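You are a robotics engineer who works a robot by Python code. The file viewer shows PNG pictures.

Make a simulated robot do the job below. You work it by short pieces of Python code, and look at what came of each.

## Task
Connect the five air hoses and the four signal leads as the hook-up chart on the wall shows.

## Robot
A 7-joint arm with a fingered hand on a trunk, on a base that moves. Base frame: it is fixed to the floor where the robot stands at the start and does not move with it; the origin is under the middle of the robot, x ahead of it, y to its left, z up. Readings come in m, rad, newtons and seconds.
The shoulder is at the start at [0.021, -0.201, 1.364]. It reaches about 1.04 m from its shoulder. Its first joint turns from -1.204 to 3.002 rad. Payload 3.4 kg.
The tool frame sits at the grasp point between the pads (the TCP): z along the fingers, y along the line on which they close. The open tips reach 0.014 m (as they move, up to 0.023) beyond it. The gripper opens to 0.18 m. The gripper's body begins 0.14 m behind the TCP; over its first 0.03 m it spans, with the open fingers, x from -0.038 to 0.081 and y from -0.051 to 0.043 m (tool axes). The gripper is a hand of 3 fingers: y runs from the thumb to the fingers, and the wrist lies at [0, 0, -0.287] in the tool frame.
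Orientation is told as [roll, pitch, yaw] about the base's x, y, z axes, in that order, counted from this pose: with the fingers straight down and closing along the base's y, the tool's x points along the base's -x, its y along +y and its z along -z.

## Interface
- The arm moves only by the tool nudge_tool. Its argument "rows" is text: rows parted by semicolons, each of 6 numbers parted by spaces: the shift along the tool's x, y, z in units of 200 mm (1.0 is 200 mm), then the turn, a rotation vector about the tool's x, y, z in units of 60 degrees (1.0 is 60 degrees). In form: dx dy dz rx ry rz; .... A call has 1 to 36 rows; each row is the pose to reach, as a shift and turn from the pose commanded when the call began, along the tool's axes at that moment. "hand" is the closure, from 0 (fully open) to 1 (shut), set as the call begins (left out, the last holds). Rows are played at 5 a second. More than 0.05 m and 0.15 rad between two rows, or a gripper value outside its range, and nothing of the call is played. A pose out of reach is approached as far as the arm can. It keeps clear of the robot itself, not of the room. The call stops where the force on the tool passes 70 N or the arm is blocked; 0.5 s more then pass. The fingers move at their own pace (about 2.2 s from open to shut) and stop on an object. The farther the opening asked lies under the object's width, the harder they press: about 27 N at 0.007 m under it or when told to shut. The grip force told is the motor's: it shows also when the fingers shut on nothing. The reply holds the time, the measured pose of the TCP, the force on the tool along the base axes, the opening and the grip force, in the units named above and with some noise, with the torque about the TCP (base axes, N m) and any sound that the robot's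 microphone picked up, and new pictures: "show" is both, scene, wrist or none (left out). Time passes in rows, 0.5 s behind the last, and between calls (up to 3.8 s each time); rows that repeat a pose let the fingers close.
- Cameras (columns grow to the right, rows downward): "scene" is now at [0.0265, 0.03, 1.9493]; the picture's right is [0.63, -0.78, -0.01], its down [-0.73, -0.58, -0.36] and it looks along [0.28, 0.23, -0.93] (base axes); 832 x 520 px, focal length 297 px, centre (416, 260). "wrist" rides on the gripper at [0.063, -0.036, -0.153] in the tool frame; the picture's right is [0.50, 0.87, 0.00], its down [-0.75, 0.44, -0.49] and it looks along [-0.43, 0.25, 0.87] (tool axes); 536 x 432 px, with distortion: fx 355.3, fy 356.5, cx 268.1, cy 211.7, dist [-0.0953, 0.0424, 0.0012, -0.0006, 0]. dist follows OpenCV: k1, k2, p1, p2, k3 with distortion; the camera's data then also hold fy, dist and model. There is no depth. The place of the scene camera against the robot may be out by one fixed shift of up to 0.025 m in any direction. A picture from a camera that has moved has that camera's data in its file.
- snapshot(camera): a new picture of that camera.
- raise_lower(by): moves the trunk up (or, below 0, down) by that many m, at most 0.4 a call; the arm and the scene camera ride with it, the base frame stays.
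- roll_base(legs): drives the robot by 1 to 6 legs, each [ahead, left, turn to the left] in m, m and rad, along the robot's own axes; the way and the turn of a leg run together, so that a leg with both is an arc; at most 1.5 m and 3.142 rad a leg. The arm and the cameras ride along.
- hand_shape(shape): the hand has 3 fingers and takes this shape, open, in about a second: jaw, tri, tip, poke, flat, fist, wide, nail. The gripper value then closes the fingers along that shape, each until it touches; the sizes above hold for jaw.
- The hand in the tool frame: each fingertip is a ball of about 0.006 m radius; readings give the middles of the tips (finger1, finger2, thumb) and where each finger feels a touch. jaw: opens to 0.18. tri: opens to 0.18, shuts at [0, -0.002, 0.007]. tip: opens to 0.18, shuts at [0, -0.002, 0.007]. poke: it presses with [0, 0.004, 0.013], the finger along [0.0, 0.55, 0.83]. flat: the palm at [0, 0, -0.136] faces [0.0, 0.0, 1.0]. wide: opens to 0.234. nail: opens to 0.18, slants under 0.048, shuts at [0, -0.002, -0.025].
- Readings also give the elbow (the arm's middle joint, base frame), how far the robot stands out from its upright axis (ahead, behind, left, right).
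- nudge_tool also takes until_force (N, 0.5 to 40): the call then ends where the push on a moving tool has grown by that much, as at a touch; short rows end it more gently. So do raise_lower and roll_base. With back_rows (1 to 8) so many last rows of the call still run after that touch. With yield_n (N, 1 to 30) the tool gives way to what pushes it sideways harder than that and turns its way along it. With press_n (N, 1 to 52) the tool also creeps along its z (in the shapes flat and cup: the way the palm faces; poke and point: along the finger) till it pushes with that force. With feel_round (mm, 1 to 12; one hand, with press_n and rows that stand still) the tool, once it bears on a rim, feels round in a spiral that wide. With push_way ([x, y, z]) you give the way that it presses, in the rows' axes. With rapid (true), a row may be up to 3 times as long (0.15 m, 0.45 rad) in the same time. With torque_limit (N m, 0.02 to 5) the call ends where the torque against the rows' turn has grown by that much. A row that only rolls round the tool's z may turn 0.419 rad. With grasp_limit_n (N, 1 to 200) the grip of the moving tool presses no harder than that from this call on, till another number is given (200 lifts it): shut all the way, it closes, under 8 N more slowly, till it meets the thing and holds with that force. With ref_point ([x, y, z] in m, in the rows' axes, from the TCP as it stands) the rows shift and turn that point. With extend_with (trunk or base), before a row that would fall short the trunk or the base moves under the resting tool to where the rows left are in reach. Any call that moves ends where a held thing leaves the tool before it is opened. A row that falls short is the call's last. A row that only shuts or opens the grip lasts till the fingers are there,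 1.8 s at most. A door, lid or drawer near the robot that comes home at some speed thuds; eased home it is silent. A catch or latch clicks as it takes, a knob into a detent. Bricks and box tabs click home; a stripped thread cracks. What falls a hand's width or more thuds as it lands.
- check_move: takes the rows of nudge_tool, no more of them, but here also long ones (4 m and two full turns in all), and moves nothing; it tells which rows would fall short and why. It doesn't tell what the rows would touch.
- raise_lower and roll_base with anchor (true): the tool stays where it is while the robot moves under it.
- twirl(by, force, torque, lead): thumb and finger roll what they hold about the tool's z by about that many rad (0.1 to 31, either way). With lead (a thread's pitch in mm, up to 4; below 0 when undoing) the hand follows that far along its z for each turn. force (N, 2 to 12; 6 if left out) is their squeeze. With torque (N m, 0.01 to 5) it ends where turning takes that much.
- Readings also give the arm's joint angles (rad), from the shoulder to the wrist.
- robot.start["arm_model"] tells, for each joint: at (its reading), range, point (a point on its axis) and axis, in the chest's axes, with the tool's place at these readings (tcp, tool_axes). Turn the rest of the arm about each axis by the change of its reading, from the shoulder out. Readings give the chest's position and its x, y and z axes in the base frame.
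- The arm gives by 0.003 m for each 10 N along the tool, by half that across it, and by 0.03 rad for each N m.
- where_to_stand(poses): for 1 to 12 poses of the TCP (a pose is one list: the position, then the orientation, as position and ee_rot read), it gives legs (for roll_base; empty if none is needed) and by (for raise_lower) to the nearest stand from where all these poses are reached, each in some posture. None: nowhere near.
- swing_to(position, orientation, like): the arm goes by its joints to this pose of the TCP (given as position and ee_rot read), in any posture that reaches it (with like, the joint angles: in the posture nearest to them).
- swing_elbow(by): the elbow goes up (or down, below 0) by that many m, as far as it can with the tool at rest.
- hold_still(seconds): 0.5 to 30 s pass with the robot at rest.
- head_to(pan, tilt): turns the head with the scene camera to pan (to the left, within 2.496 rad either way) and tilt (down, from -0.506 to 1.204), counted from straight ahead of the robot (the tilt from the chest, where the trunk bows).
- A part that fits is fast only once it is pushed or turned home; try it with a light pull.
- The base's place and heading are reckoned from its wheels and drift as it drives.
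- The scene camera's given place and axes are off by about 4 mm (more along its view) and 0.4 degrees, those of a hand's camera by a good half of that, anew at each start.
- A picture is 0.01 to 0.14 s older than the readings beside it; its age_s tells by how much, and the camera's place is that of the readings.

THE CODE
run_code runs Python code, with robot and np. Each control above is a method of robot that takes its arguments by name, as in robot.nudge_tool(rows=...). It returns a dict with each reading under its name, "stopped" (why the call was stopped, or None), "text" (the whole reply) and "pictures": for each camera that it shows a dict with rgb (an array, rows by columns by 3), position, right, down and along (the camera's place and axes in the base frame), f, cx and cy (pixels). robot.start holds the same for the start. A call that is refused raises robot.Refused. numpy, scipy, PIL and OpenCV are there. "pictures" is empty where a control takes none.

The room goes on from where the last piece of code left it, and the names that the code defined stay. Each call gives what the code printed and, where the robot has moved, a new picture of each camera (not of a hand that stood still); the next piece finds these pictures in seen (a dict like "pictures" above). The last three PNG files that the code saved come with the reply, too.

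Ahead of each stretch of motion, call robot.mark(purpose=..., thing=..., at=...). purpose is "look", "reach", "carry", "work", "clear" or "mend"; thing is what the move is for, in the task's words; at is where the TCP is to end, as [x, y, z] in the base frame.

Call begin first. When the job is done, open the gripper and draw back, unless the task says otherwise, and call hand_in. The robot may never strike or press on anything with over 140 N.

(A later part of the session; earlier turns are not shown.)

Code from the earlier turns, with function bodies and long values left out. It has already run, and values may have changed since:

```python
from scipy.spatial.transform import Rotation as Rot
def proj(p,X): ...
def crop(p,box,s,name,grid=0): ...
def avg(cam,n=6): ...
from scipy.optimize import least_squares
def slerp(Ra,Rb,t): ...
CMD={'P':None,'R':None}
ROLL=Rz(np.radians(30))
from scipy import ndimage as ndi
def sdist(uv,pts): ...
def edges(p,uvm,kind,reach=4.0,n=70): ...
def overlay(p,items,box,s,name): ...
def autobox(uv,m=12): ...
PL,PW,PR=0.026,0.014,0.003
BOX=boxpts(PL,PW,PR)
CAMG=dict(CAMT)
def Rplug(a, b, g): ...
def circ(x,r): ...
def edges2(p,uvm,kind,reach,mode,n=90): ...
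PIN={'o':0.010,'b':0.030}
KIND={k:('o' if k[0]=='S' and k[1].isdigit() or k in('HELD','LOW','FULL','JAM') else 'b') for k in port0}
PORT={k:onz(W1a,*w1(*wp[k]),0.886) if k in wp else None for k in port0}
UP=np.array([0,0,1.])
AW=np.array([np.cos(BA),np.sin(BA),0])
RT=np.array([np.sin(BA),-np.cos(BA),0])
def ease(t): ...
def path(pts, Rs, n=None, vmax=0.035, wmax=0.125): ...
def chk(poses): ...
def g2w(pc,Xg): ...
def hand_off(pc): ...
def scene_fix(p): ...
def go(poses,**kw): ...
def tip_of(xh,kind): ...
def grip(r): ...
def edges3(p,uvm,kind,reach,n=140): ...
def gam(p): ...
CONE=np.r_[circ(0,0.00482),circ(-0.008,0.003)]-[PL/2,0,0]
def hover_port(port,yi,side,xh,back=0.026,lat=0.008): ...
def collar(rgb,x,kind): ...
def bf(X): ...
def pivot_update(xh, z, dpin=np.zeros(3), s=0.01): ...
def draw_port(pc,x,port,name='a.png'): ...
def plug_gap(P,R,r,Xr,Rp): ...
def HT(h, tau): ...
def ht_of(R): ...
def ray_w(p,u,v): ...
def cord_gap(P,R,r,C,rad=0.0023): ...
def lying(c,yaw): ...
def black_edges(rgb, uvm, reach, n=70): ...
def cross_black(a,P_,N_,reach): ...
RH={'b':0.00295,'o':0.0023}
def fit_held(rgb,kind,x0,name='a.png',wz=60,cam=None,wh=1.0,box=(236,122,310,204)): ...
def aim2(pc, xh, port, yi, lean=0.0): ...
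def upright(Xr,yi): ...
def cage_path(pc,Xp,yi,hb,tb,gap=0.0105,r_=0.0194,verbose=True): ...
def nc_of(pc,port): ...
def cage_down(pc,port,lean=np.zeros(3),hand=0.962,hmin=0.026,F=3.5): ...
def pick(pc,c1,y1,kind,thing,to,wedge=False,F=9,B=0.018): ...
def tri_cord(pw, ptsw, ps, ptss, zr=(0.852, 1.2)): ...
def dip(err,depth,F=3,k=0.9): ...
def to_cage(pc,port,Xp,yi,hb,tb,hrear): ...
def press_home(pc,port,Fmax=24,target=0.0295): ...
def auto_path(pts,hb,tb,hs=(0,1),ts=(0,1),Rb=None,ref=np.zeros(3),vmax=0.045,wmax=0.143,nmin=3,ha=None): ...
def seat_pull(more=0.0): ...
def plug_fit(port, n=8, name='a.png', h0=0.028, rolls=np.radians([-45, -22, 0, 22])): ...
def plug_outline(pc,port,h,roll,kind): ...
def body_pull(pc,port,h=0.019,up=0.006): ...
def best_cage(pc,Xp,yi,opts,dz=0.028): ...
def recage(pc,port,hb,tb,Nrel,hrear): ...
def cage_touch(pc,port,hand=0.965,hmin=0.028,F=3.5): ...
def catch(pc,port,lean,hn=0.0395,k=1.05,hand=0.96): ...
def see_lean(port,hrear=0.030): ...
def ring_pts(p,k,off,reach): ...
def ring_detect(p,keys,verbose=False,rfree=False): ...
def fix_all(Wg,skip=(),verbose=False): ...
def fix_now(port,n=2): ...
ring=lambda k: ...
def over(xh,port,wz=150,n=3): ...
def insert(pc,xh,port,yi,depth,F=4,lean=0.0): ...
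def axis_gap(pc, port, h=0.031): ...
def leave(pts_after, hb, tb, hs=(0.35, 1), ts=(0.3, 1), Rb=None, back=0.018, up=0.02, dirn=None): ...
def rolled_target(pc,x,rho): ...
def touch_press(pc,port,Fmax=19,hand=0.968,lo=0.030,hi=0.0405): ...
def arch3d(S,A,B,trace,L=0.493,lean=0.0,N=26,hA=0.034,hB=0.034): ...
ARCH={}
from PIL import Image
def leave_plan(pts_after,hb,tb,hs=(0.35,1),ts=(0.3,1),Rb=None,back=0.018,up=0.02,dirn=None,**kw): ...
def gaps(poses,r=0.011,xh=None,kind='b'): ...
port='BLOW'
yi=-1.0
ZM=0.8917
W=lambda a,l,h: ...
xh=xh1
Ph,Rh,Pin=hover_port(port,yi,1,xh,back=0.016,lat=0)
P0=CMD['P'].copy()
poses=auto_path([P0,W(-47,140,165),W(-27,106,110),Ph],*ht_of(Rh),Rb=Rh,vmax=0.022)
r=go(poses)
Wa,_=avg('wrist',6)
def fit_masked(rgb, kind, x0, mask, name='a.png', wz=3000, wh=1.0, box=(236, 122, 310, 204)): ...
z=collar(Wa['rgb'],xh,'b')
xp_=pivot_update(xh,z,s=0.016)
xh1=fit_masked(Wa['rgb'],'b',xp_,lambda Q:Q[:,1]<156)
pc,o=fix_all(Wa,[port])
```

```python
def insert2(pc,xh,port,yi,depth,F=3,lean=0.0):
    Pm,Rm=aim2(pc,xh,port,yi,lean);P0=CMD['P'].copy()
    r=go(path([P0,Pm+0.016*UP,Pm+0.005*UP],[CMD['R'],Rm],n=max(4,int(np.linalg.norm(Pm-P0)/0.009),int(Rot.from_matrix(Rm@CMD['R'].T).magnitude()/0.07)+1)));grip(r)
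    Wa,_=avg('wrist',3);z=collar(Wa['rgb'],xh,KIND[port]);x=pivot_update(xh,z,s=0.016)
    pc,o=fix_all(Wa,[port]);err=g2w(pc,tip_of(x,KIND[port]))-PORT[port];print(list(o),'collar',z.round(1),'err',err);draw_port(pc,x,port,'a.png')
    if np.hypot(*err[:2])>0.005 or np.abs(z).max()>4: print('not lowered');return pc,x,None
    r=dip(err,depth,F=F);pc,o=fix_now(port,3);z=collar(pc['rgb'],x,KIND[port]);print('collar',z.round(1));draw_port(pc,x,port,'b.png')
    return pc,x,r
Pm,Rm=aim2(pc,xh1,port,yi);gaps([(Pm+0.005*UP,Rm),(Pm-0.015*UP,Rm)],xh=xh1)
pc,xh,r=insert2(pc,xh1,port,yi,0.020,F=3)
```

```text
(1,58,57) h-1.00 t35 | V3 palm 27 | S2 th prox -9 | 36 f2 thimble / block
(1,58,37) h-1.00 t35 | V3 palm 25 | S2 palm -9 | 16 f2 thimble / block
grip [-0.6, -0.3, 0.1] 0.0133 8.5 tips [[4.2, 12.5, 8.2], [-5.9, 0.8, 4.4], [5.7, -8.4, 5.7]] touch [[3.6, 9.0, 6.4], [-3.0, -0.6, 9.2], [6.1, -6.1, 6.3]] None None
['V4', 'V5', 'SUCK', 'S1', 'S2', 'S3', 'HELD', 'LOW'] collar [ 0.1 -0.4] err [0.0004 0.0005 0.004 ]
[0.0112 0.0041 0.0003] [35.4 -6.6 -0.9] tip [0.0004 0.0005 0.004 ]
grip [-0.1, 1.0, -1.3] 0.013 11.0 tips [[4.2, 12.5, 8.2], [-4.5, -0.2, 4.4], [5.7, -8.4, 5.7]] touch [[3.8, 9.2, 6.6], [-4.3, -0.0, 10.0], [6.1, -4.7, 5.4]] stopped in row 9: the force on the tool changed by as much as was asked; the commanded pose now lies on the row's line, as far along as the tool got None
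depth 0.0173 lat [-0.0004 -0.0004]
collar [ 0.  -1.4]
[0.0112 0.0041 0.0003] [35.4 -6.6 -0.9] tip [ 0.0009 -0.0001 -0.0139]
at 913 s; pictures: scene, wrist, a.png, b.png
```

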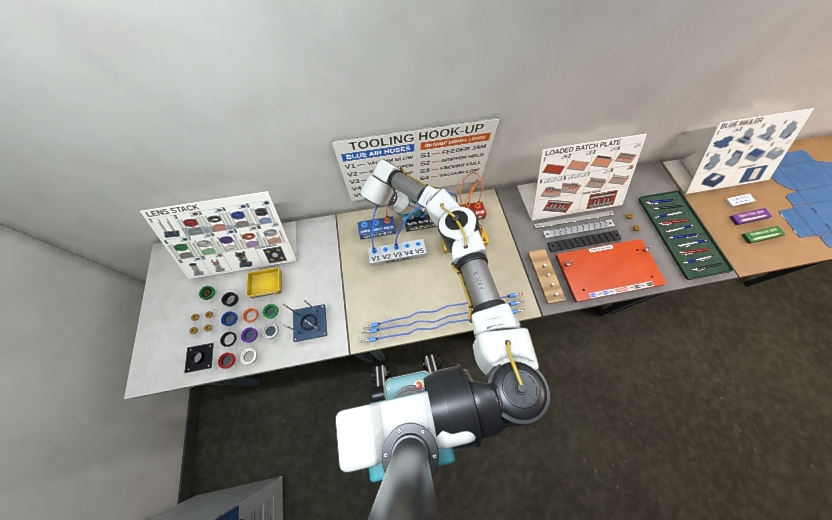

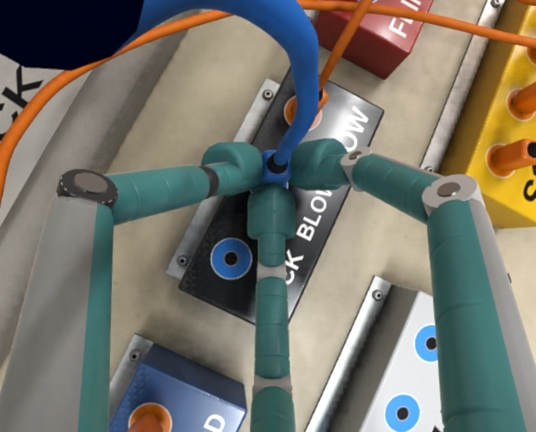

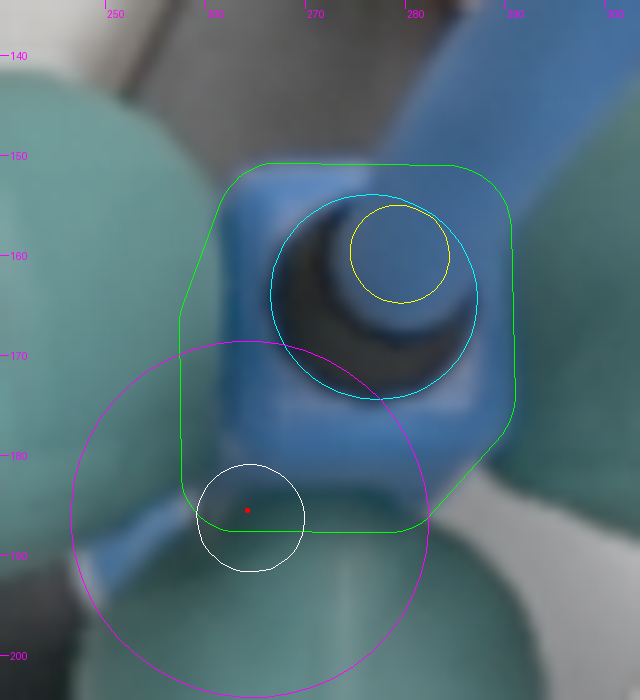

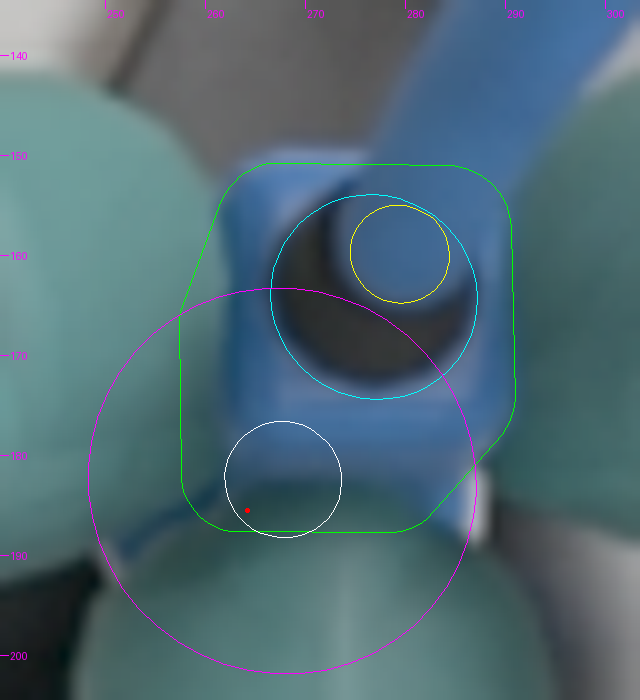

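```python
Xp=PORT[port]+[0,0,0.043]
for hb,tb in [(-1.0,5),(-1.0,12),(-1.0,18),(-1.2,12),(-0.8,12)]:
    ps=cage_path(pc,Xp,yi,hb,np.radians(tb),verbose=False);P,R=ps[-1]
    print(hb,tb,chk(ps+[(P-0.03*UP,R)])[:60]);gaps([(P,R),(P-0.025*UP,R)],r=0.009)
Sa,_=avg('scene',3);crop(Sa,(340,150,500,270),6,'a.png',10)
```

```text
-1.0 5 every row is in reach
(1,49,60) h-1.00 t5 | V3 f1 prox 13 | S2 palm -20 | 31 f1 thimble / LOW collar
(1,49,35) h-1.00 t5 | V3 palm 9 | S2 palm -40 | 20 f1 thimble / LOW
-1.0 12 every row is in reach
(1,50,60) h-1.00 t12 | V3 palm 15 | S2 palm -23 | 32 f1 thimble / LOW collar
(1,50,35) h-1.00 t12 | V3 palm 11 | S2 palm -39 | 21 f2 nose / block
-1.0 18 every row is in reach
(1,51,60) h-1.00 t18 | V3 palm 15 | S2 palm -19 | 33 f1 thimble / LOW collar
(1,51,35) h-1.00 t18 | V3 palm 12 | S2 palm -26 | 19 f2 thimble / block
-1.2 12 every row is in reach
(1,50,60) h-1.20 t12 | V3 f1 prox 17 | S2 palm -24 | 34 f1 thimble / LOW collar
(1,50,35) h-1.20 t12 | V3 palm 17 | S2 palm -44 | 21 f2 nose / block
-0.8 12 every row is in reach
(0,50,60) h-0.80 t12 | V3 palm 8 | S2 palm -22 | 31 f1 thimble / LOW collar
(0,50,35) h-0.80 t12 | V3 palm 4 | S2 palm -35 | 20 f1 thimble / LOW
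at 913 s; pictures: scene, wrist, a.png
```

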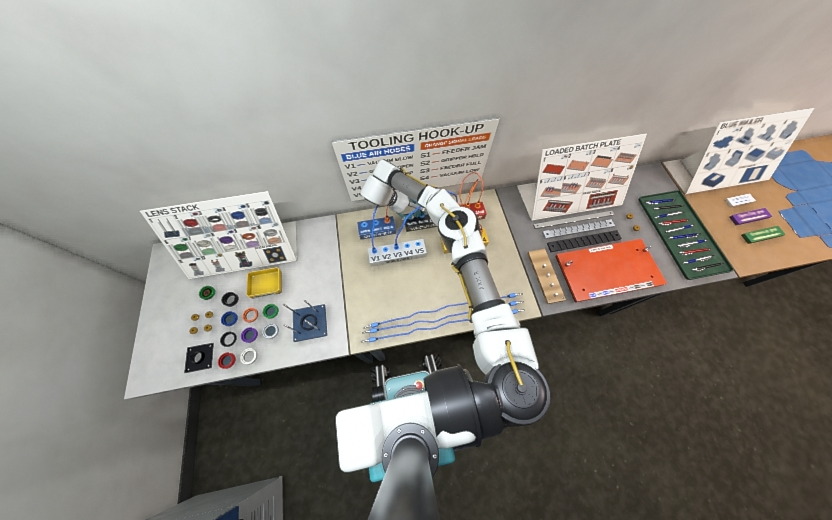

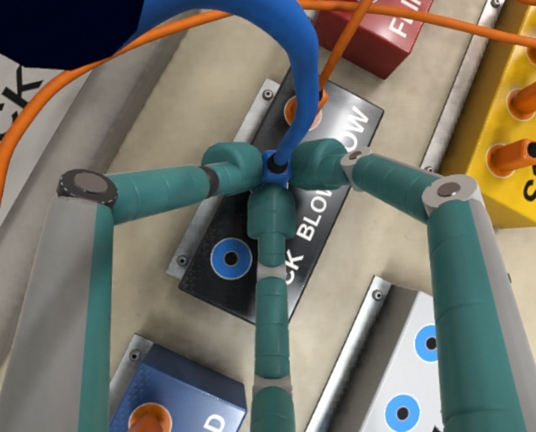

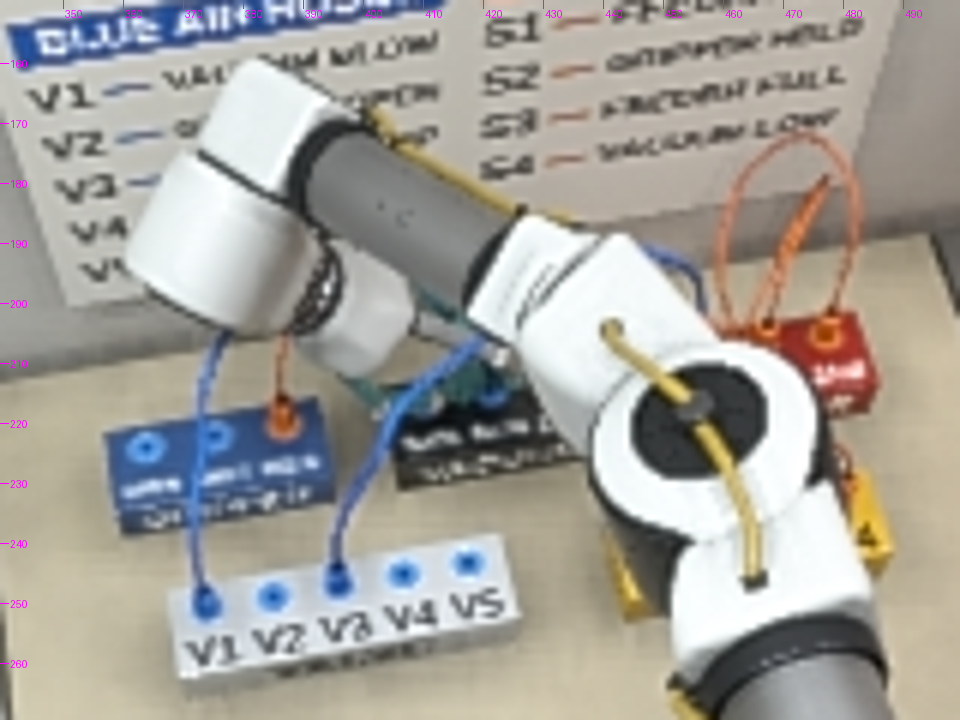

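```python
hb,tb=best_cage(pc,Xp,yi,[(-1.0,8)])
pc,lean=to_cage(pc,port,Xp,yi,hb,tb,0.042)
```

```text
cage -1.0 8
5 every row is in reach [-0.0018, 0.0007, 0.0034, 0.0065, 0.0085] (0.0154, 'f2 thimble / block')
grip [0.0, -0.3, 0.2] 0.0263 0.1 tips [[9.9, 17.1, 6.7], [-18.6, 1.0, 7.1], [9.3, -16.8, 7.4]] touch [] None None
['V2', 'V4', 'V5', 'OPEN', 'SUCK', 'V3', 'S1', 'SHUT', 'HELD', 'BLOW', 'LOW'] lean [ 0.0031 -0.0088  0.    ] NC [-0.0004  0.0012  0.0544]
at 916 s; pictures: scene, wrist, a.png
```

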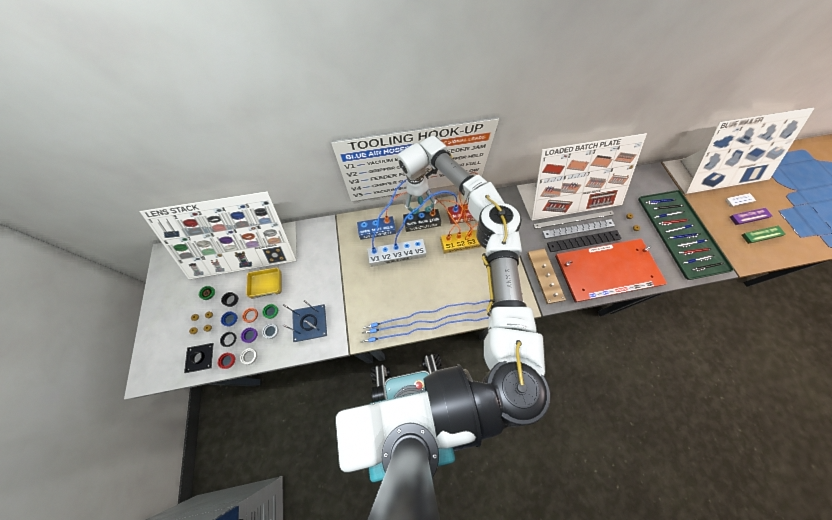

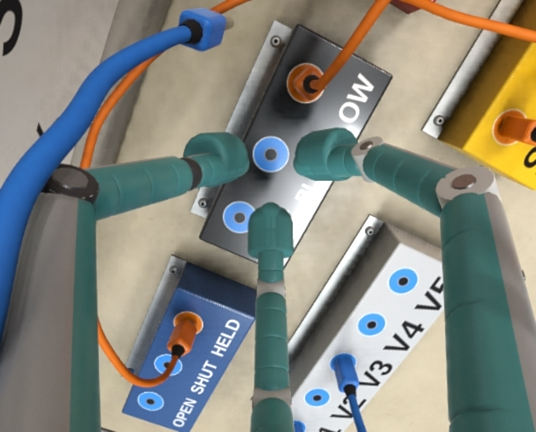

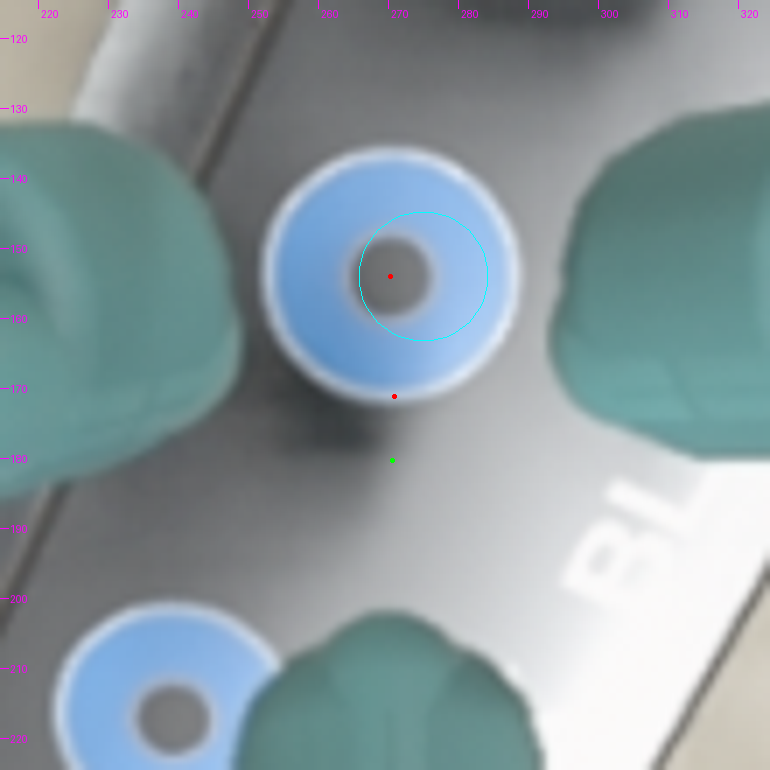

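```python
Wa,_=avg('wrist',6);Sa,_=avg('scene',6)
crop(gam(Wa),(130,0,270,90),7,'a.png',10);crop(Sa,(360,140,480,240),8,'b.png',10)
pc,o=fix_all(Wa,[]);print(list(o))
Sf=scene_fix(Sa);print(Sf.get('n'))
```

```text
['V2', 'V4', 'V5', 'OPEN', 'SUCK', 'BLOW', 'V3', 'S1', 'SHUT', 'HELD', 'LOW']
7
at 916 s; pictures: a.png, b.png
```

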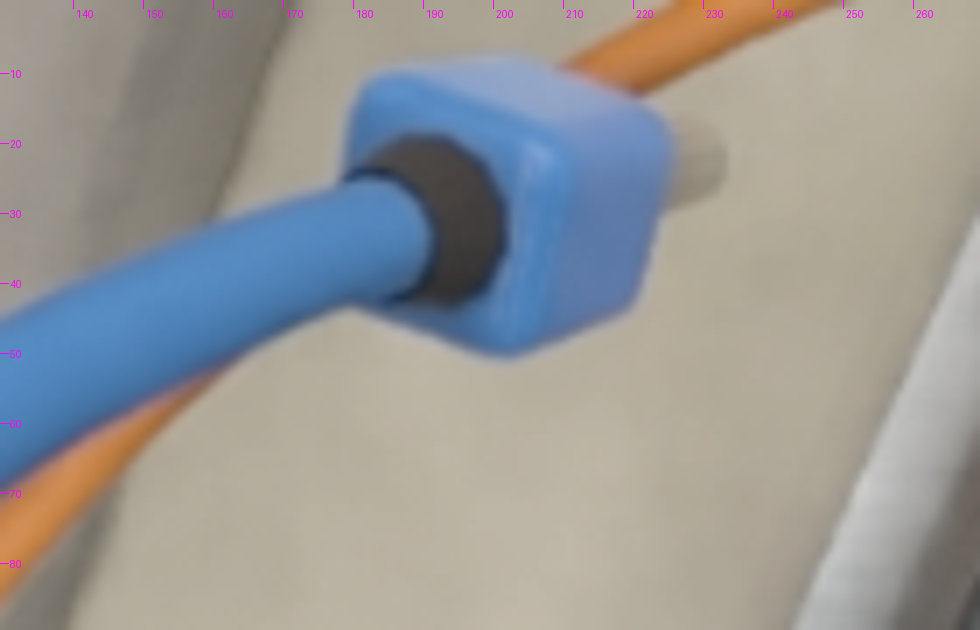

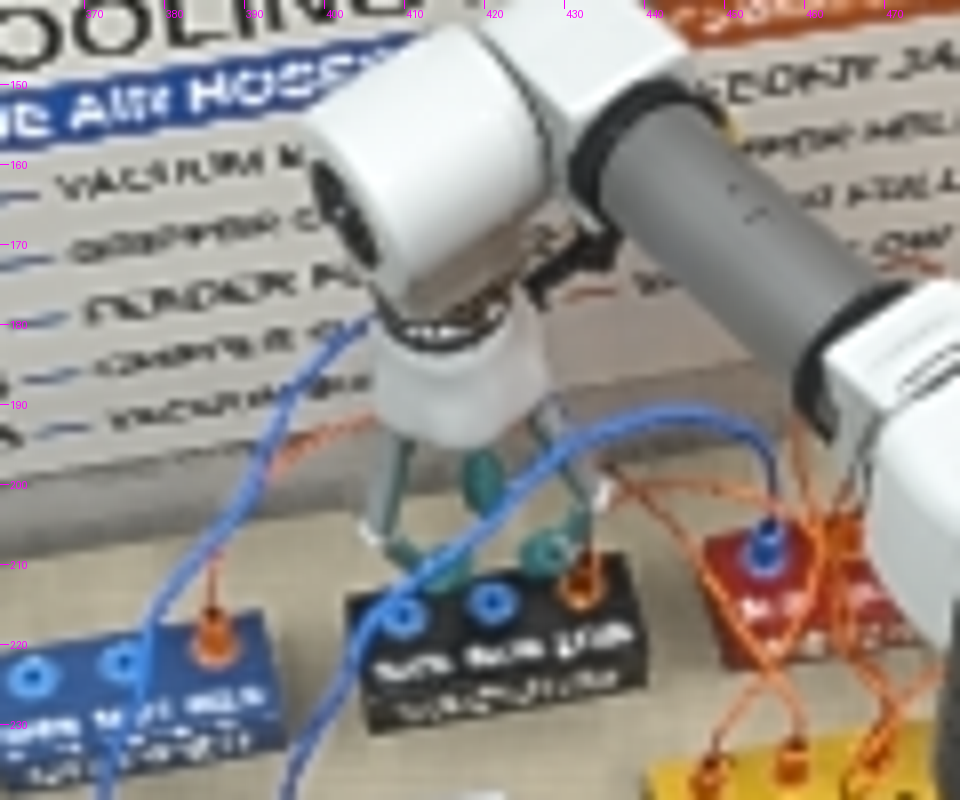

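```python
def fit_free(p,x0,kind,name='a.png',pin_px=None,box=None):
    # x: centre of the body (world), rotation vector on top of R0
    c0,R0=x0
    Rm_=lambda x:R0@Rot.from_rotvec(x[3:6]).as_matrix()
    mb=lambda x:proj(p,x[:3]+BOX@Rm_(x).T);mc=lambda x:proj(p,x[:3]+CONE@Rm_(x).T)
    tipq=lambda x:proj(p,x[:3]+Rm_(x)[:,0]*(PL/2+PIN[kind]-0.002))[0]
    x=np.r_[c0,0,0,0.]
    for reach in (6,5,3,2,1.5,1.5):
        E=edges(p,mb(x),kind,reach);C=edges2(p,mc(x),kind,reach,'cone',50)
        f=lambda x:np.r_[sdist(mb(x),E),sdist(mc(x),C),(tipq(x)-pin_px)*2 if pin_px is not None else [],x[3:6]*0.5]
        x=least_squares(f,x,loss='soft_l1' if reach>3 else 'cauchy',f_scale=0.6,x_scale=[1e-3]*3+[.02]*3).x
    if name: overlay(gam(p),[('hull',mb(x),(0,255,0)),('hull',mc(x),(0,255,255)),('pts',E,(255,0,255)),('pts',C,(255,255,0)),('pts',tipq(x)[None],(255,0,0))],box or autobox(mb(x),25),9,name)
    print('centre',x[:3],'bf',(bf(x[:3])-[0,0,ZM])*1000,'axis',Rm_(x)[:,0],'res',np.sqrt(np.mean(sdist(mb(x),E)**2)).round(2),len(E),len(C));return x[:3],Rm_(x)
print(BOX.min(0),BOX.max(0),CONE.min(0),CONE.max(0),PL,PIN)
# first guess from a few points
def guess(p,rear,collar_,tip,corners,dist):
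    w=ray_w(p,*rear);Xr=p['position']+w/np.linalg.norm(w)*dist
    wt=ray_w(p,*tip);wt=wt/np.linalg.norm(wt);L=PL+PIN['b']-0.002
    o_=p['position']-Xr;b=o_@wt;s=-b+np.sqrt(b*b-(o_@o_-L*L));ax=(p['position']+s*wt-Xr)/L
    a,b=[ray_w(p,*q) for q in corners];a,b=[p['position']+v*((Xr-p['position'])@ax)/(v@ax) for v in (a,b)];y=(b-a)/np.linalg.norm(b-a)
    return Xr+ax*PL/2,np.stack([ax,y,np.cross(ax,y)],1)
g=guess(pc,(191,31),None,(227,23),[(208,21),(202,49)],0.165)
cF,RF=fit_free(pc,g,'b',pin_px=np.array([227.,23.]),box=(165,0,245,65))
print(proj(Sf,cF),proj(Sf,cF+RF[:,0]*0.04))
```

```text
[-0.013 -0.007 -0.007] [0.013 0.007 0.007] [-0.021  -0.0048 -0.0048] [-0.013   0.0048  0.0048] 0.026 {'o': 0.01, 'b': 0.03}
centre [0.9004 0.1747 0.9406] bf [57.4176  0.2832 48.8665] axis [-0.0697 -0.2612 -0.9628] res 0.22 62 31
[[429.925  194.7057]] [[432.0555 200.5734]]
at 916 s; pictures: a.png
```

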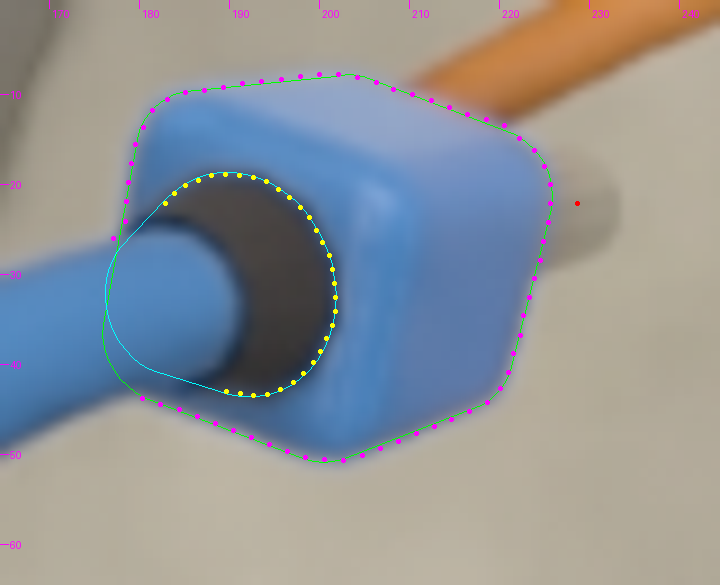

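```python
Image.fromarray(gam(Wa)['rgb']).resize((1072,864),Image.LANCZOS).save('a.png')
def width_depth(p,q,n,diam,kind='b'):
    # distance from the apparent width of a cord across the direction n
    n=np.array(n,float);n/=np.linalg.norm(n);s=np.arange(-40,40,0.25);U=np.array(q)+np.outer(s,n)
    im=np.stack([ndi.map_coordinates(p['rgb'][...,k].astype(float),[U[:,1],U[:,0]],order=1,mode='nearest') for k in range(3)],1)
    m=(im[:,2]-im[:,1]>0.22*im[:,2]) if kind=='b' else (im[:,0]-im[:,1]>0.35*im[:,0])
    lab,_=ndi.label(m);l=lab[len(s)//2]
    if l==0: return None
    i=np.where(lab==l)[0];a,b=[ray_w(p,*U[j]) for j in (i[0],i[-1])];a/=np.linalg.norm(a);b/=np.linalg.norm(b)
    w=(a+b)/np.linalg.norm(a+b);return p['position']+w*diam/np.linalg.norm(a-b)
print(RH)
Bf=lambda X:((bf(X)-[0,0,ZM])*1000).round(0)
for q,n in [((165,40),(0.35,1)),((135,53),(0.5,1)),((105,76),(0.9,1)),((80,108),(1,0.7)),((55,143),(1,0.7)),((32,175),(1,0.6))]:
    X=width_depth(pc,q,n,2*RH['b']);print('hose',q,X is not None and (Bf(X),proj(Sf,X).round(0),cord_gap(CMD['P'],CMD['R'],0.0194,np.array([X,X+1e-4]),RH['b'])))
for q,n in [((228,4),(0.4,1)),((120,88),(1,0.9)),((98,125),(1,0.4)),((88,155),(1,0.2)),((108,355),(1,-0.5)),((140,383),(0,1)),((370,20),(1,0.6)),((470,18),(0.4,-1))]:
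    X=width_depth(pc,q,n,2*RH['o'],'o');print('lead',q,X is not None and (Bf(X),proj(Sf,X).round(0)))
print(Bf(CMD['P']),Bf(pc['position']))
```

```text
{'b': 0.00295, 'o': 0.0023}
hose (165, 40) (array([62., 10., 82.]), array([[428., 189.]]), ('th thimble', 0.0361))
hose (135, 53) (array([ 63.,  17., 103.]), array([[426., 186.]]), ('th mid', 0.0276))
hose (105, 76) (array([ 62.,  24., 122.]), array([[424., 183.]]), ('th mid', 0.0186))
hose (80, 108) (array([ 59.,  31., 138.]), array([[423., 182.]]), ('th mid', 0.0123))
hose (55, 143) (array([ 55.,  34., 155.]), array([[422., 180.]]), ('th prox', 0.0113))
hose (32, 175) (array([ 54.,  39., 162.]), array([[421., 179.]]), ('th prox', 0.0087))
lead (228, 4) (array([ 50., -14.,  54.]), array([[434., 195.]]))
lead (120, 88) (array([91., 46., 23.]), array([[417., 194.]]))
lead (98, 125) (array([96., 68., 30.]), array([[412., 193.]]))
lead (88, 155) (array([95., 86., 31.]), array([[408., 193.]]))
lead (108, 355) (array([ 41., 191.,  56.]), array([[385., 204.]]))
lead (140, 383) (array([ 17., 210.,  52.]), array([[381., 211.]]))
lead (370, 20) (array([ -5., -32.,  63.]), array([[441., 204.]]))
lead (470, 18) (array([-59., -65.,  25.]), array([[451., 219.]]))
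[ 2. 50. 61.] [ 23.   5. 223.]
at 916 s; pictures: a.png
```

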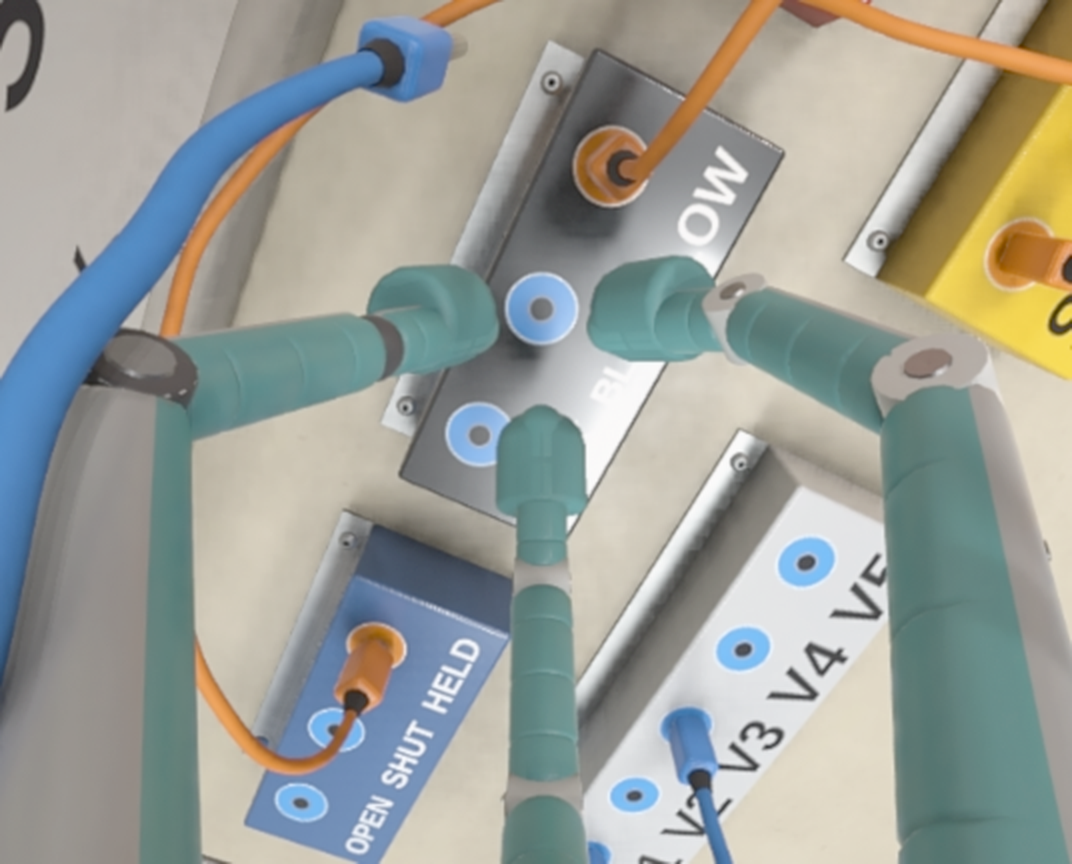

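```python
print([np.arctan2(v[1],v[0]).round(2) for v in (RF[:,1],-RF[:,1],RF[:,2],-RF[:,2])])
del ARCH['S2']
def air_target(pc,cF,RF,h,tau,rear_g=np.array([0.0125,0.0012,0.001])):
    R_=HT(h,tau);G=R_@ROLL.T;Pv,Gv=hand_off(pc);rear=cF-RF[:,0]*PL/2
    a=G.T@RF[:,0];print('alpha',np.degrees(np.arctan2(-a[0],a[2])).round(1),'side',np.degrees(np.arcsin(a[1])).round(1))
    return rear-G@rear_g+(CMD['P']-Pv),R_
SUP=np.array([0.026,-0.045,-0.10])
print('support now',Bf(CMD['P']+CMD['R']@ROLL.T@SUP))
for h,t in [(-0.5,35),(-0.65,35),(-0.8,35),(-0.65,42)]:
    P,R=air_target(pc,cF,RF,h,np.radians(t));print(chk([(P,R)]),'support',Bf(P+R@ROLL.T@SUP));gaps([(P,R)],r=0.028)
```

```text
[np.float64(1.81), np.float64(-1.34), np.float64(0.2), np.float64(-2.94)]
support now [ 47.  59. 163.]
alpha 31.2 side 15.2
every row is in reach support [ 49.  68. 151.]
(51,10,54) h-0.50 t35 | V3 palm -4 | 10 th thimble / wall
alpha 28.9 side 14.5
every row is in reach support [ 58.  69. 151.]
(52,11,54) h-0.65 t34 | V3 palm 9 | 4 th mid / wall
alpha 26.8 side 13.4
every row is in reach support [ 68.  68. 151.]
(54,12,54) h-0.80 t35 | V3 palm 24 | -4 th mid / wall
alpha 35.9 side 14.5
every row is in reach support [ 51.  76. 145.]
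(53,10,53) h-0.65 t42 | V3 palm 0 | 7 th thimble / wall
at 916 s; pictures: scene, wrist
```

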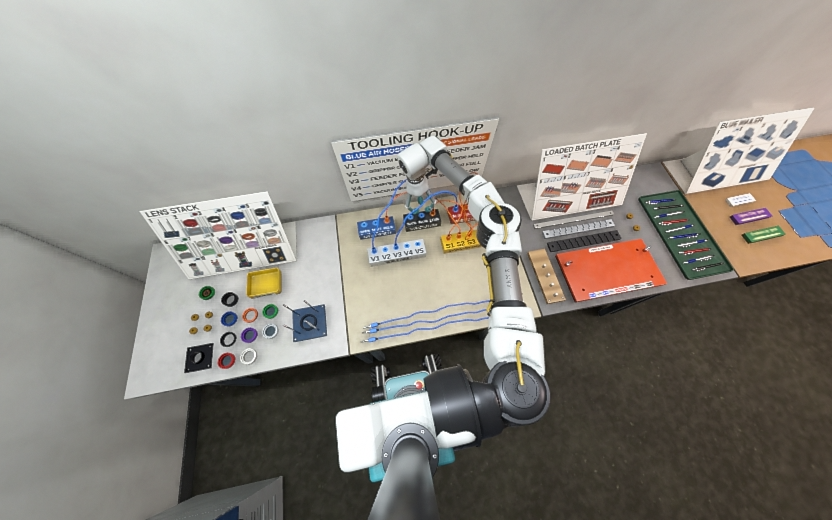

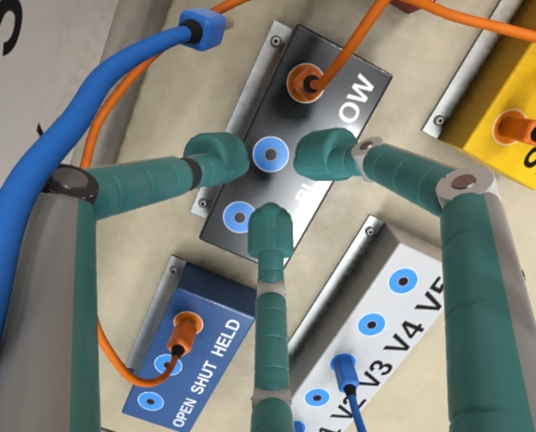

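```python
S0=CMD['P']+CMD['R']@ROLL.T@SUP;S1=S0+0.028*UP-0.012*AW-0.004*RT
poses=auto_path([S0,0.5*(S0+S1)+0.002*UP,S1],-0.5,np.radians(27),ref=SUP,wmax=0.075)
print(len(poses));gaps(poses,r=0.026)
robot.mark(purpose='mend',thing='hanging plug of the V1 hose',at=poses[-1][0].tolist())
r=go(poses,hand=0.80);grip(r)
Wa,_=avg('wrist',4);pc,o=fix_all(Wa,[]);print(list(o));Image.fromarray(gam(Wa)['rgb']).resize((1072,864),Image.LANCZOS).save('a.png')
print(proj(pc,cF))
```

```text
11
(2,47,61) h-0.98 t8 | V3 f1 prox 11 | 23 f1 thimble / LOW collar
(3,44,63) h-0.94 t10 | V3 f1 prox 9 | 23 f1 thimble / LOW collar
(4,39,66) h-0.89 t12 | V3 f1 prox 7 | 23 f1 nose / LOW collar
(6,35,69) h-0.84 t14 | V3 f1 prox 5 | 24 f1 nose / LOW collar
(9,30,72) h-0.78 t16 | V3 f1 prox 3 | 27 th mid / wall
(12,25,76) h-0.72 t18 | V3 f1 prox 1 | 27 th mid / wall
(16,21,80) h-0.66 t20 | V3 f1 prox 0 | 28 th mid / wall
(19,18,83) h-0.61 t22 | V3 f1 prox 0 | 28 th mid / wall
(22,16,86) h-0.56 t24 | V3 palm 0 | 29 th mid / wall
(25,14,88) h-0.52 t26 | V3 palm 0 | 30 th mid / wall
(27,13,90) h-0.50 t27 | V3 palm 0 | 30 th mid / wall
grip [-0.4, 0.0, 0.2] 0.0363 0.1 tips [[12.1, 21.0, 7.0], [-23.9, -0.2, 6.2], [12.0, -20.1, 7.1]] touch [] None None
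['V5', 'SUCK', 'S1', 'HELD', 'BLOW', 'LOW', 'FLIP', 'JAM']
[[254.8768 131.3775]]
at 920 s; pictures: scene, wrist, a.png
```

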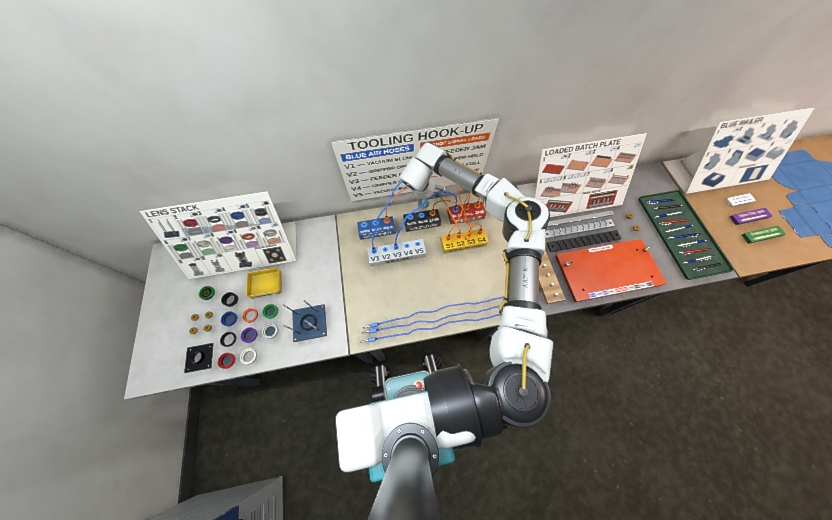

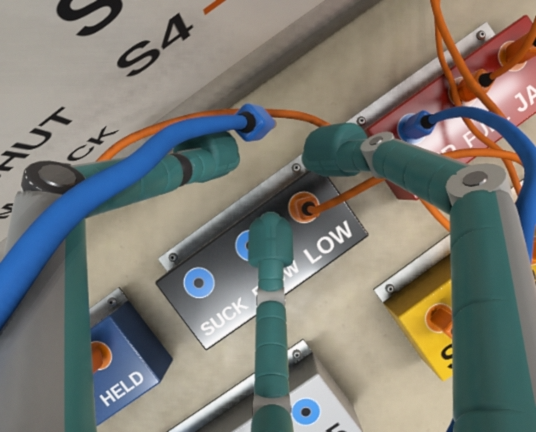

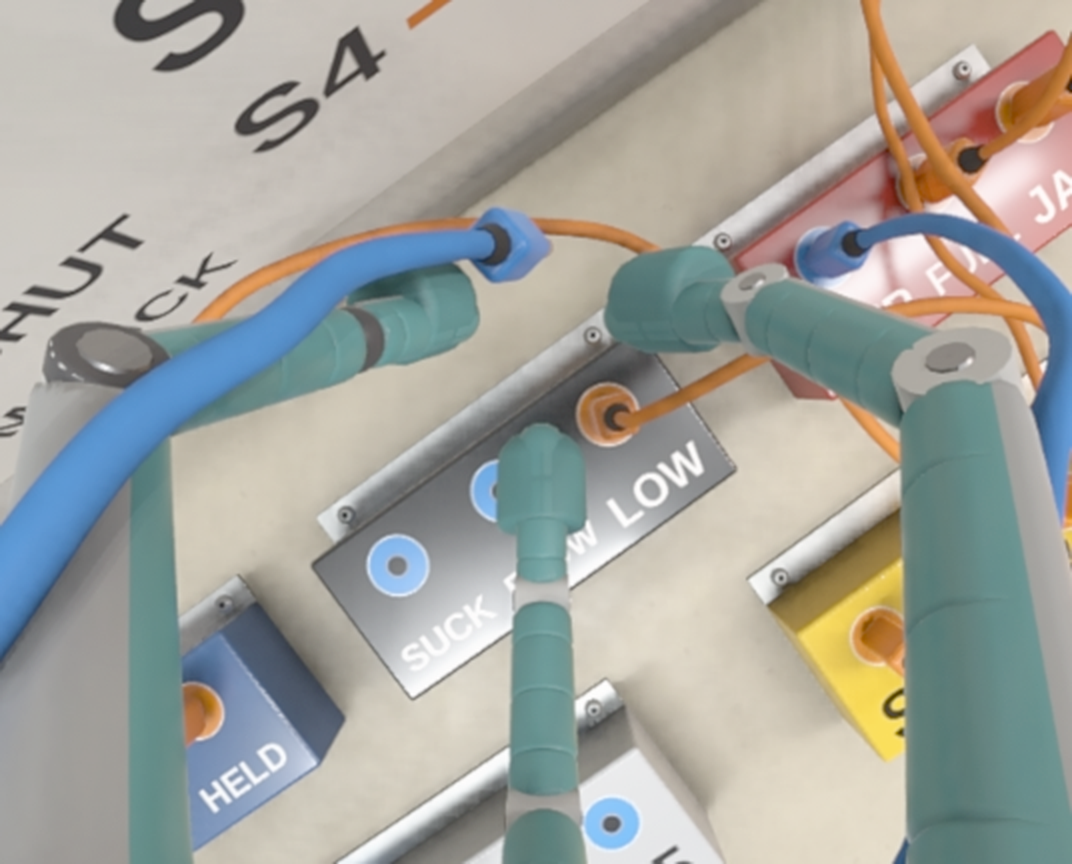

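```python
crop(gam(Wa),(215,85,315,160),9,'b.png',10)
w=ray_w(pc,256,122);w/=np.linalg.norm(w);dist=np.linalg.norm(cF-pc['position']);print(dist)
cF2,RF2=fit_free(pc,(pc['position']+w*(dist-0.004),RF),'b',box=(225,95,290,150))
print([np.arctan2(v[1],v[0]).round(2) for v in (RF2[:,1],RF2[:,2])])
for q,n in [((225,123),(0.1,1)),((195,127),(0.3,1)),((160,142),(0.7,1)),((120,178),(0.7,1)),((70,210),(0.6,1)),((30,255),(1,0.8))]:
    X=width_depth(pc,q,n,2*RH['b']);print('hose',q,X is not None and (Bf(X),cord_gap(CMD['P'],CMD['R'],0.024,np.array([X,X+1e-4]),RH['b'])))
for q,n in [((285,114),(0,1)),((310,119),(-0.4,1)),((150,131),(0.5,1)),((120,145),(0.7,1))]:
    X=width_depth(pc,q,n,2*RH['o'],'o');print('lead',q,X is not None and (Bf(X)))
```

```text
0.2143254372461982
centre [0.8992 0.1752 0.9738] bf [56.2753  0.8522 82.0573] axis [ 0.0303 -0.3037 -0.9523] res 0.29 62 28
[np.float64(1.8), np.float64(0.22)]
hose (225, 123) (array([ 54.,  13., 125.]), ('th thimble', 0.0114))
hose (195, 127) (array([ 53.,  22., 151.]), ('th mid', 0.0181))
hose (160, 142) (array([ 52.,  31., 163.]), ('th mid', 0.0152))
hose (120, 178) (array([ 46.,  40., 181.]), ('th prox', 0.0094))
hose (70, 210) (array([ 43.,  47., 196.]), ('th prox', 0.0058))
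hose (30, 255) (array([ 39.,  54., 203.]), ('th prox', 0.0026))
lead (285, 114) [ 59. -24.  28.]
lead (310, 119) [ 48. -39.  10.]
lead (150, 131) [95. 51. 48.]
lead (120, 145) [99. 71. 48.]
at 920 s; pictures: b.png, a.png
```

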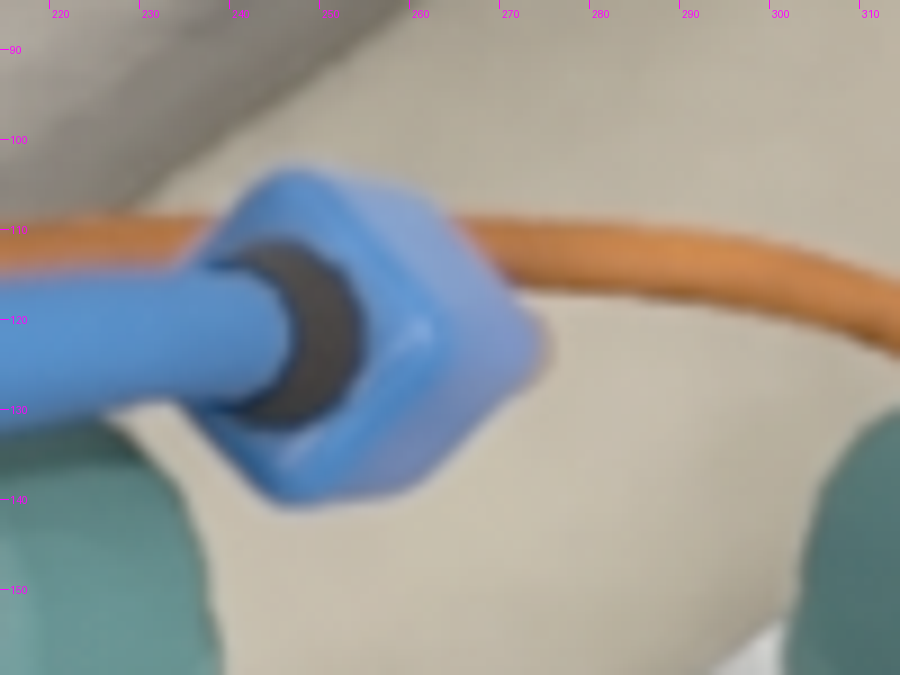

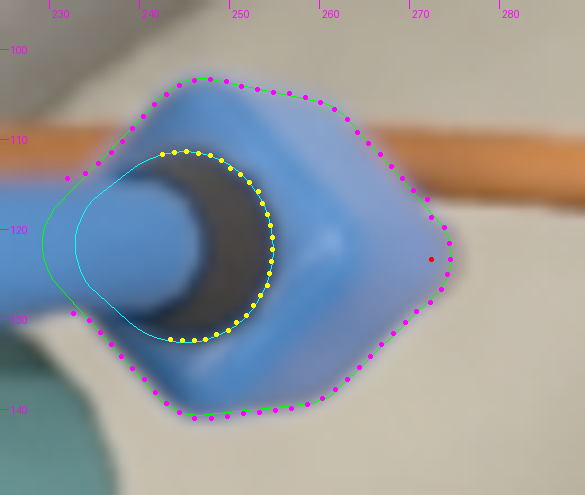

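```python
cF,RF=cF2,RF2
Pv,Gv=hand_off(pc);off=CMD['P']-Pv;G=CMD['R']@ROLL.T
Sw=W(36,58,207)+off;SUP=G.T@(Sw-CMD['P']);rear=cF-RF[:,0]*PL/2+off;print(SUP,G.T@(rear-CMD['P']))
def family(phi,rear_g=np.array([0.0135,0.0012,0.000])):
    u=G@(rear_g-SUP);v=rear-Sw;Q=Rot.align_vectors([v],[u])[0].as_matrix();Q=Rot.from_rotvec(-v/np.linalg.norm(v)*phi).as_matrix()@Q
    G1=Q@G;return rear-G1@rear_g,G1@ROLL
def rel(R):
    M=(R@ROLL.T).T@RF;a=M[:,0];al_=np.arctan2(-a[0],a[2]);sd=np.arcsin(a[1]);y0=np.cross(a,[0,1,0]);y0/=np.linalg.norm(y0)
    roll=np.arctan2(M[:,1]@y0,M[:,2]@y0);return np.degrees([al_,sd,(roll+np.pi/4)%(np.pi/2)-np.pi/4]).round(1)
for phi in (-0.3,0,0.2,0.4,0.6):
    P,R=family(phi);print(phi,rel(R),chk([(P,R)]),Bf(P+R@ROLL.T@SUP));gaps([(P,R)],r=0.024)
```

```text
[ 0.0371 -0.042  -0.1117] [ 0.0282 -0.0105  0.0101]
-0.3 [24.7 23.8 34.2] every row is in reach [ 38.  57. 203.]
(52,14,86) h-0.68 t38 | V3 palm -11 | 13 th thimble / wall
0 [ 24.9  20.2 -38.9] every row is in reach [ 38.  57. 203.]
(48,12,86) h-0.42 t34 | V3 palm -14 | 18 th thimble / wall
0.2 [ 24.5  17.8 -27.9] every row is in reach [ 38.  57. 203.]
(47,10,87) h-0.25 t30 | V3 palm -11 | 22 th thimble / wall
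0.4 [ 23.5  15.6 -16.9] every row is in reach [ 38.  57. 203.]
(45,8,88) h-0.07 t26 | V3 palm -5 | 26 th thimble / wall
0.6 [22.2 13.5 -6. ] every row is in reach [ 38.  57. 203.]
(45,5,89) h0.12 t21 | V3 f2 prox -4 | 30 camera / wall
at 920 s; pictures: scene, wrist
```

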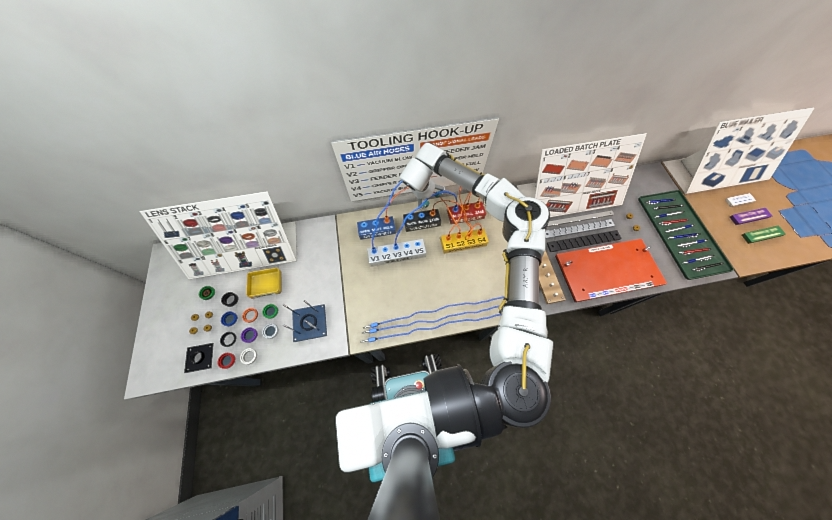

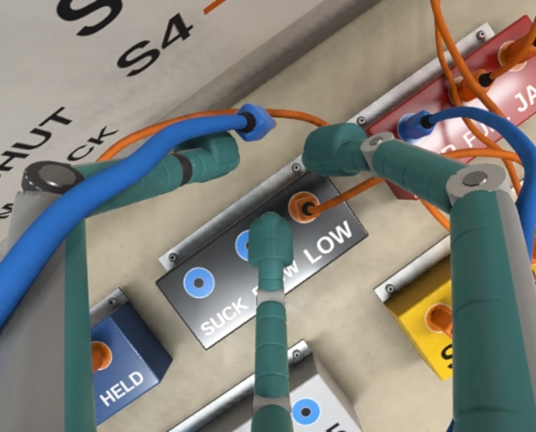

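```python
Pa,Ra=family(0.45,np.array([0.021,0.0,0.003]));Pb,Rb_=family(0.62,np.array([0.0085,0.001,-0.0005]))
R0=CMD['R'];poses=[]
for t in np.linspace(0,1,11)[1:]:
    s=ease(t);R_=slerp(slerp(R0,Ra,s),slerp(Ra,Rb_,s),s);poses.append((Sw-R_@ROLL.T@SUP-0.002*s*UP,R_))
for P,R in poses: print((R@ROLL.T).T@(rear-P)*1000,rel(R),plug_gap(P,R,0.024,rear,RF))
print(chk(poses));gaps(poses[-1:],r=0.024)
```

```text
[27.7166 -9.1461  9.6031] [ 17.   14.6 -39.8] ('th thimble', 0.0044)
[26.706  -7.1105  8.7927] [ 17.5  14.7 -35.5] ('th thimble', 0.005)
[25.1078 -4.7947  7.7456] [ 18.2  14.7 -30.3] ('th thimble', 0.0056)
[22.9262 -2.5513  6.549 ] [ 19.1  14.6 -24.8] ('th thimble', 0.0064)
[20.2822 -0.6479  5.2974] [ 20.1  14.5 -19.5] ('f1 thimble', 0.0047)
[17.3879  0.7699  4.0796] [ 21.1  14.2 -14.7] ('f1 thimble', 0.0033)
[14.5022  1.6816  2.9698] [ 22.2  13.9 -10.7] ('f1 thimble', 0.0033)
[11.8914  2.1657  2.028 ] [23.1 13.5 -7.7] ('f1 thimble', 0.0035)
[9.8072 2.3561 1.3065] [23.9 13.2 -5.5] ('f1 thimble', 0.0037)
[8.4806 2.3967 0.8576] [24.5 13.  -4.3] ('f1 thimble', 0.0037)
every row is in reach
(49,6,91) h0.15 t23 | V3 f2 prox -3 | 26 f1 thimble / wall
at 920 s; pictures: scene, wrist
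```

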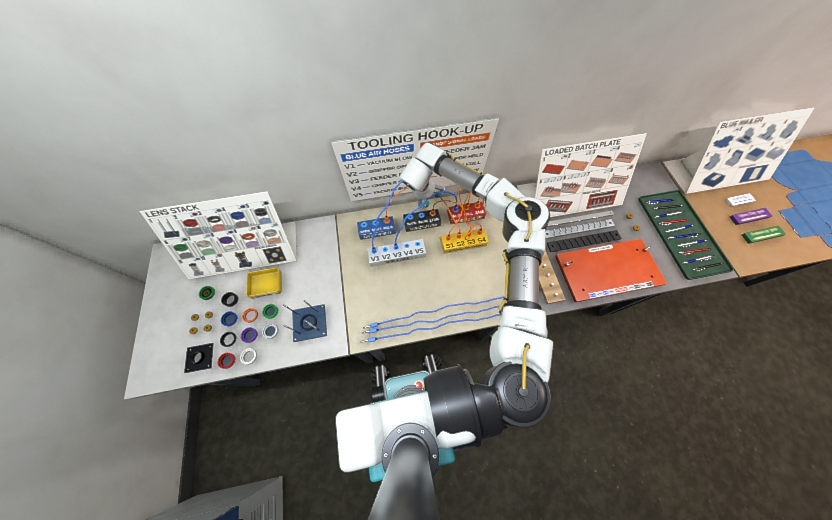

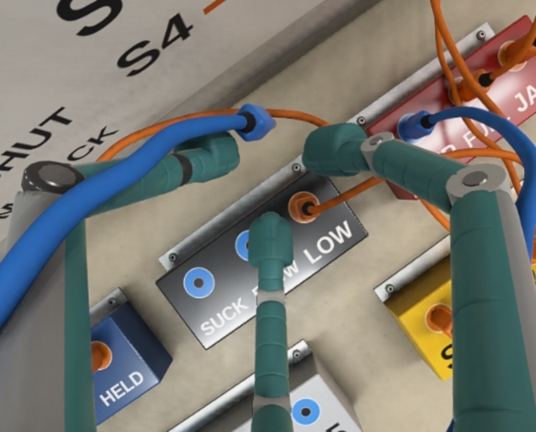

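```python
robot.mark(purpose='mend',thing='hanging plug of the V1 hose',at=poses[-1][0].tolist())
r=go(poses);grip(r)
Wa,_=avg('wrist',4);pc,o=fix_all(Wa,[]);print(list(o));crop(gam(Wa),(205,105,335,225),7,'b.png',10)
print(proj(pc,cF))
```

```text
grip [-0.7, 0.1, -0.2] 0.0372 0.1 tips [[12.1, 21.0, 7.0], [-23.9, -0.2, 6.2], [12.0, -21.7, 8.0]] touch [] None None
['V5', 'V4', 'S1', 'S2', 'S3', 'SUCK', 'BLOW', 'FLIP']
[[281.4191 166.7039]]
at 922 s; pictures: scene, wrist, b.png
```

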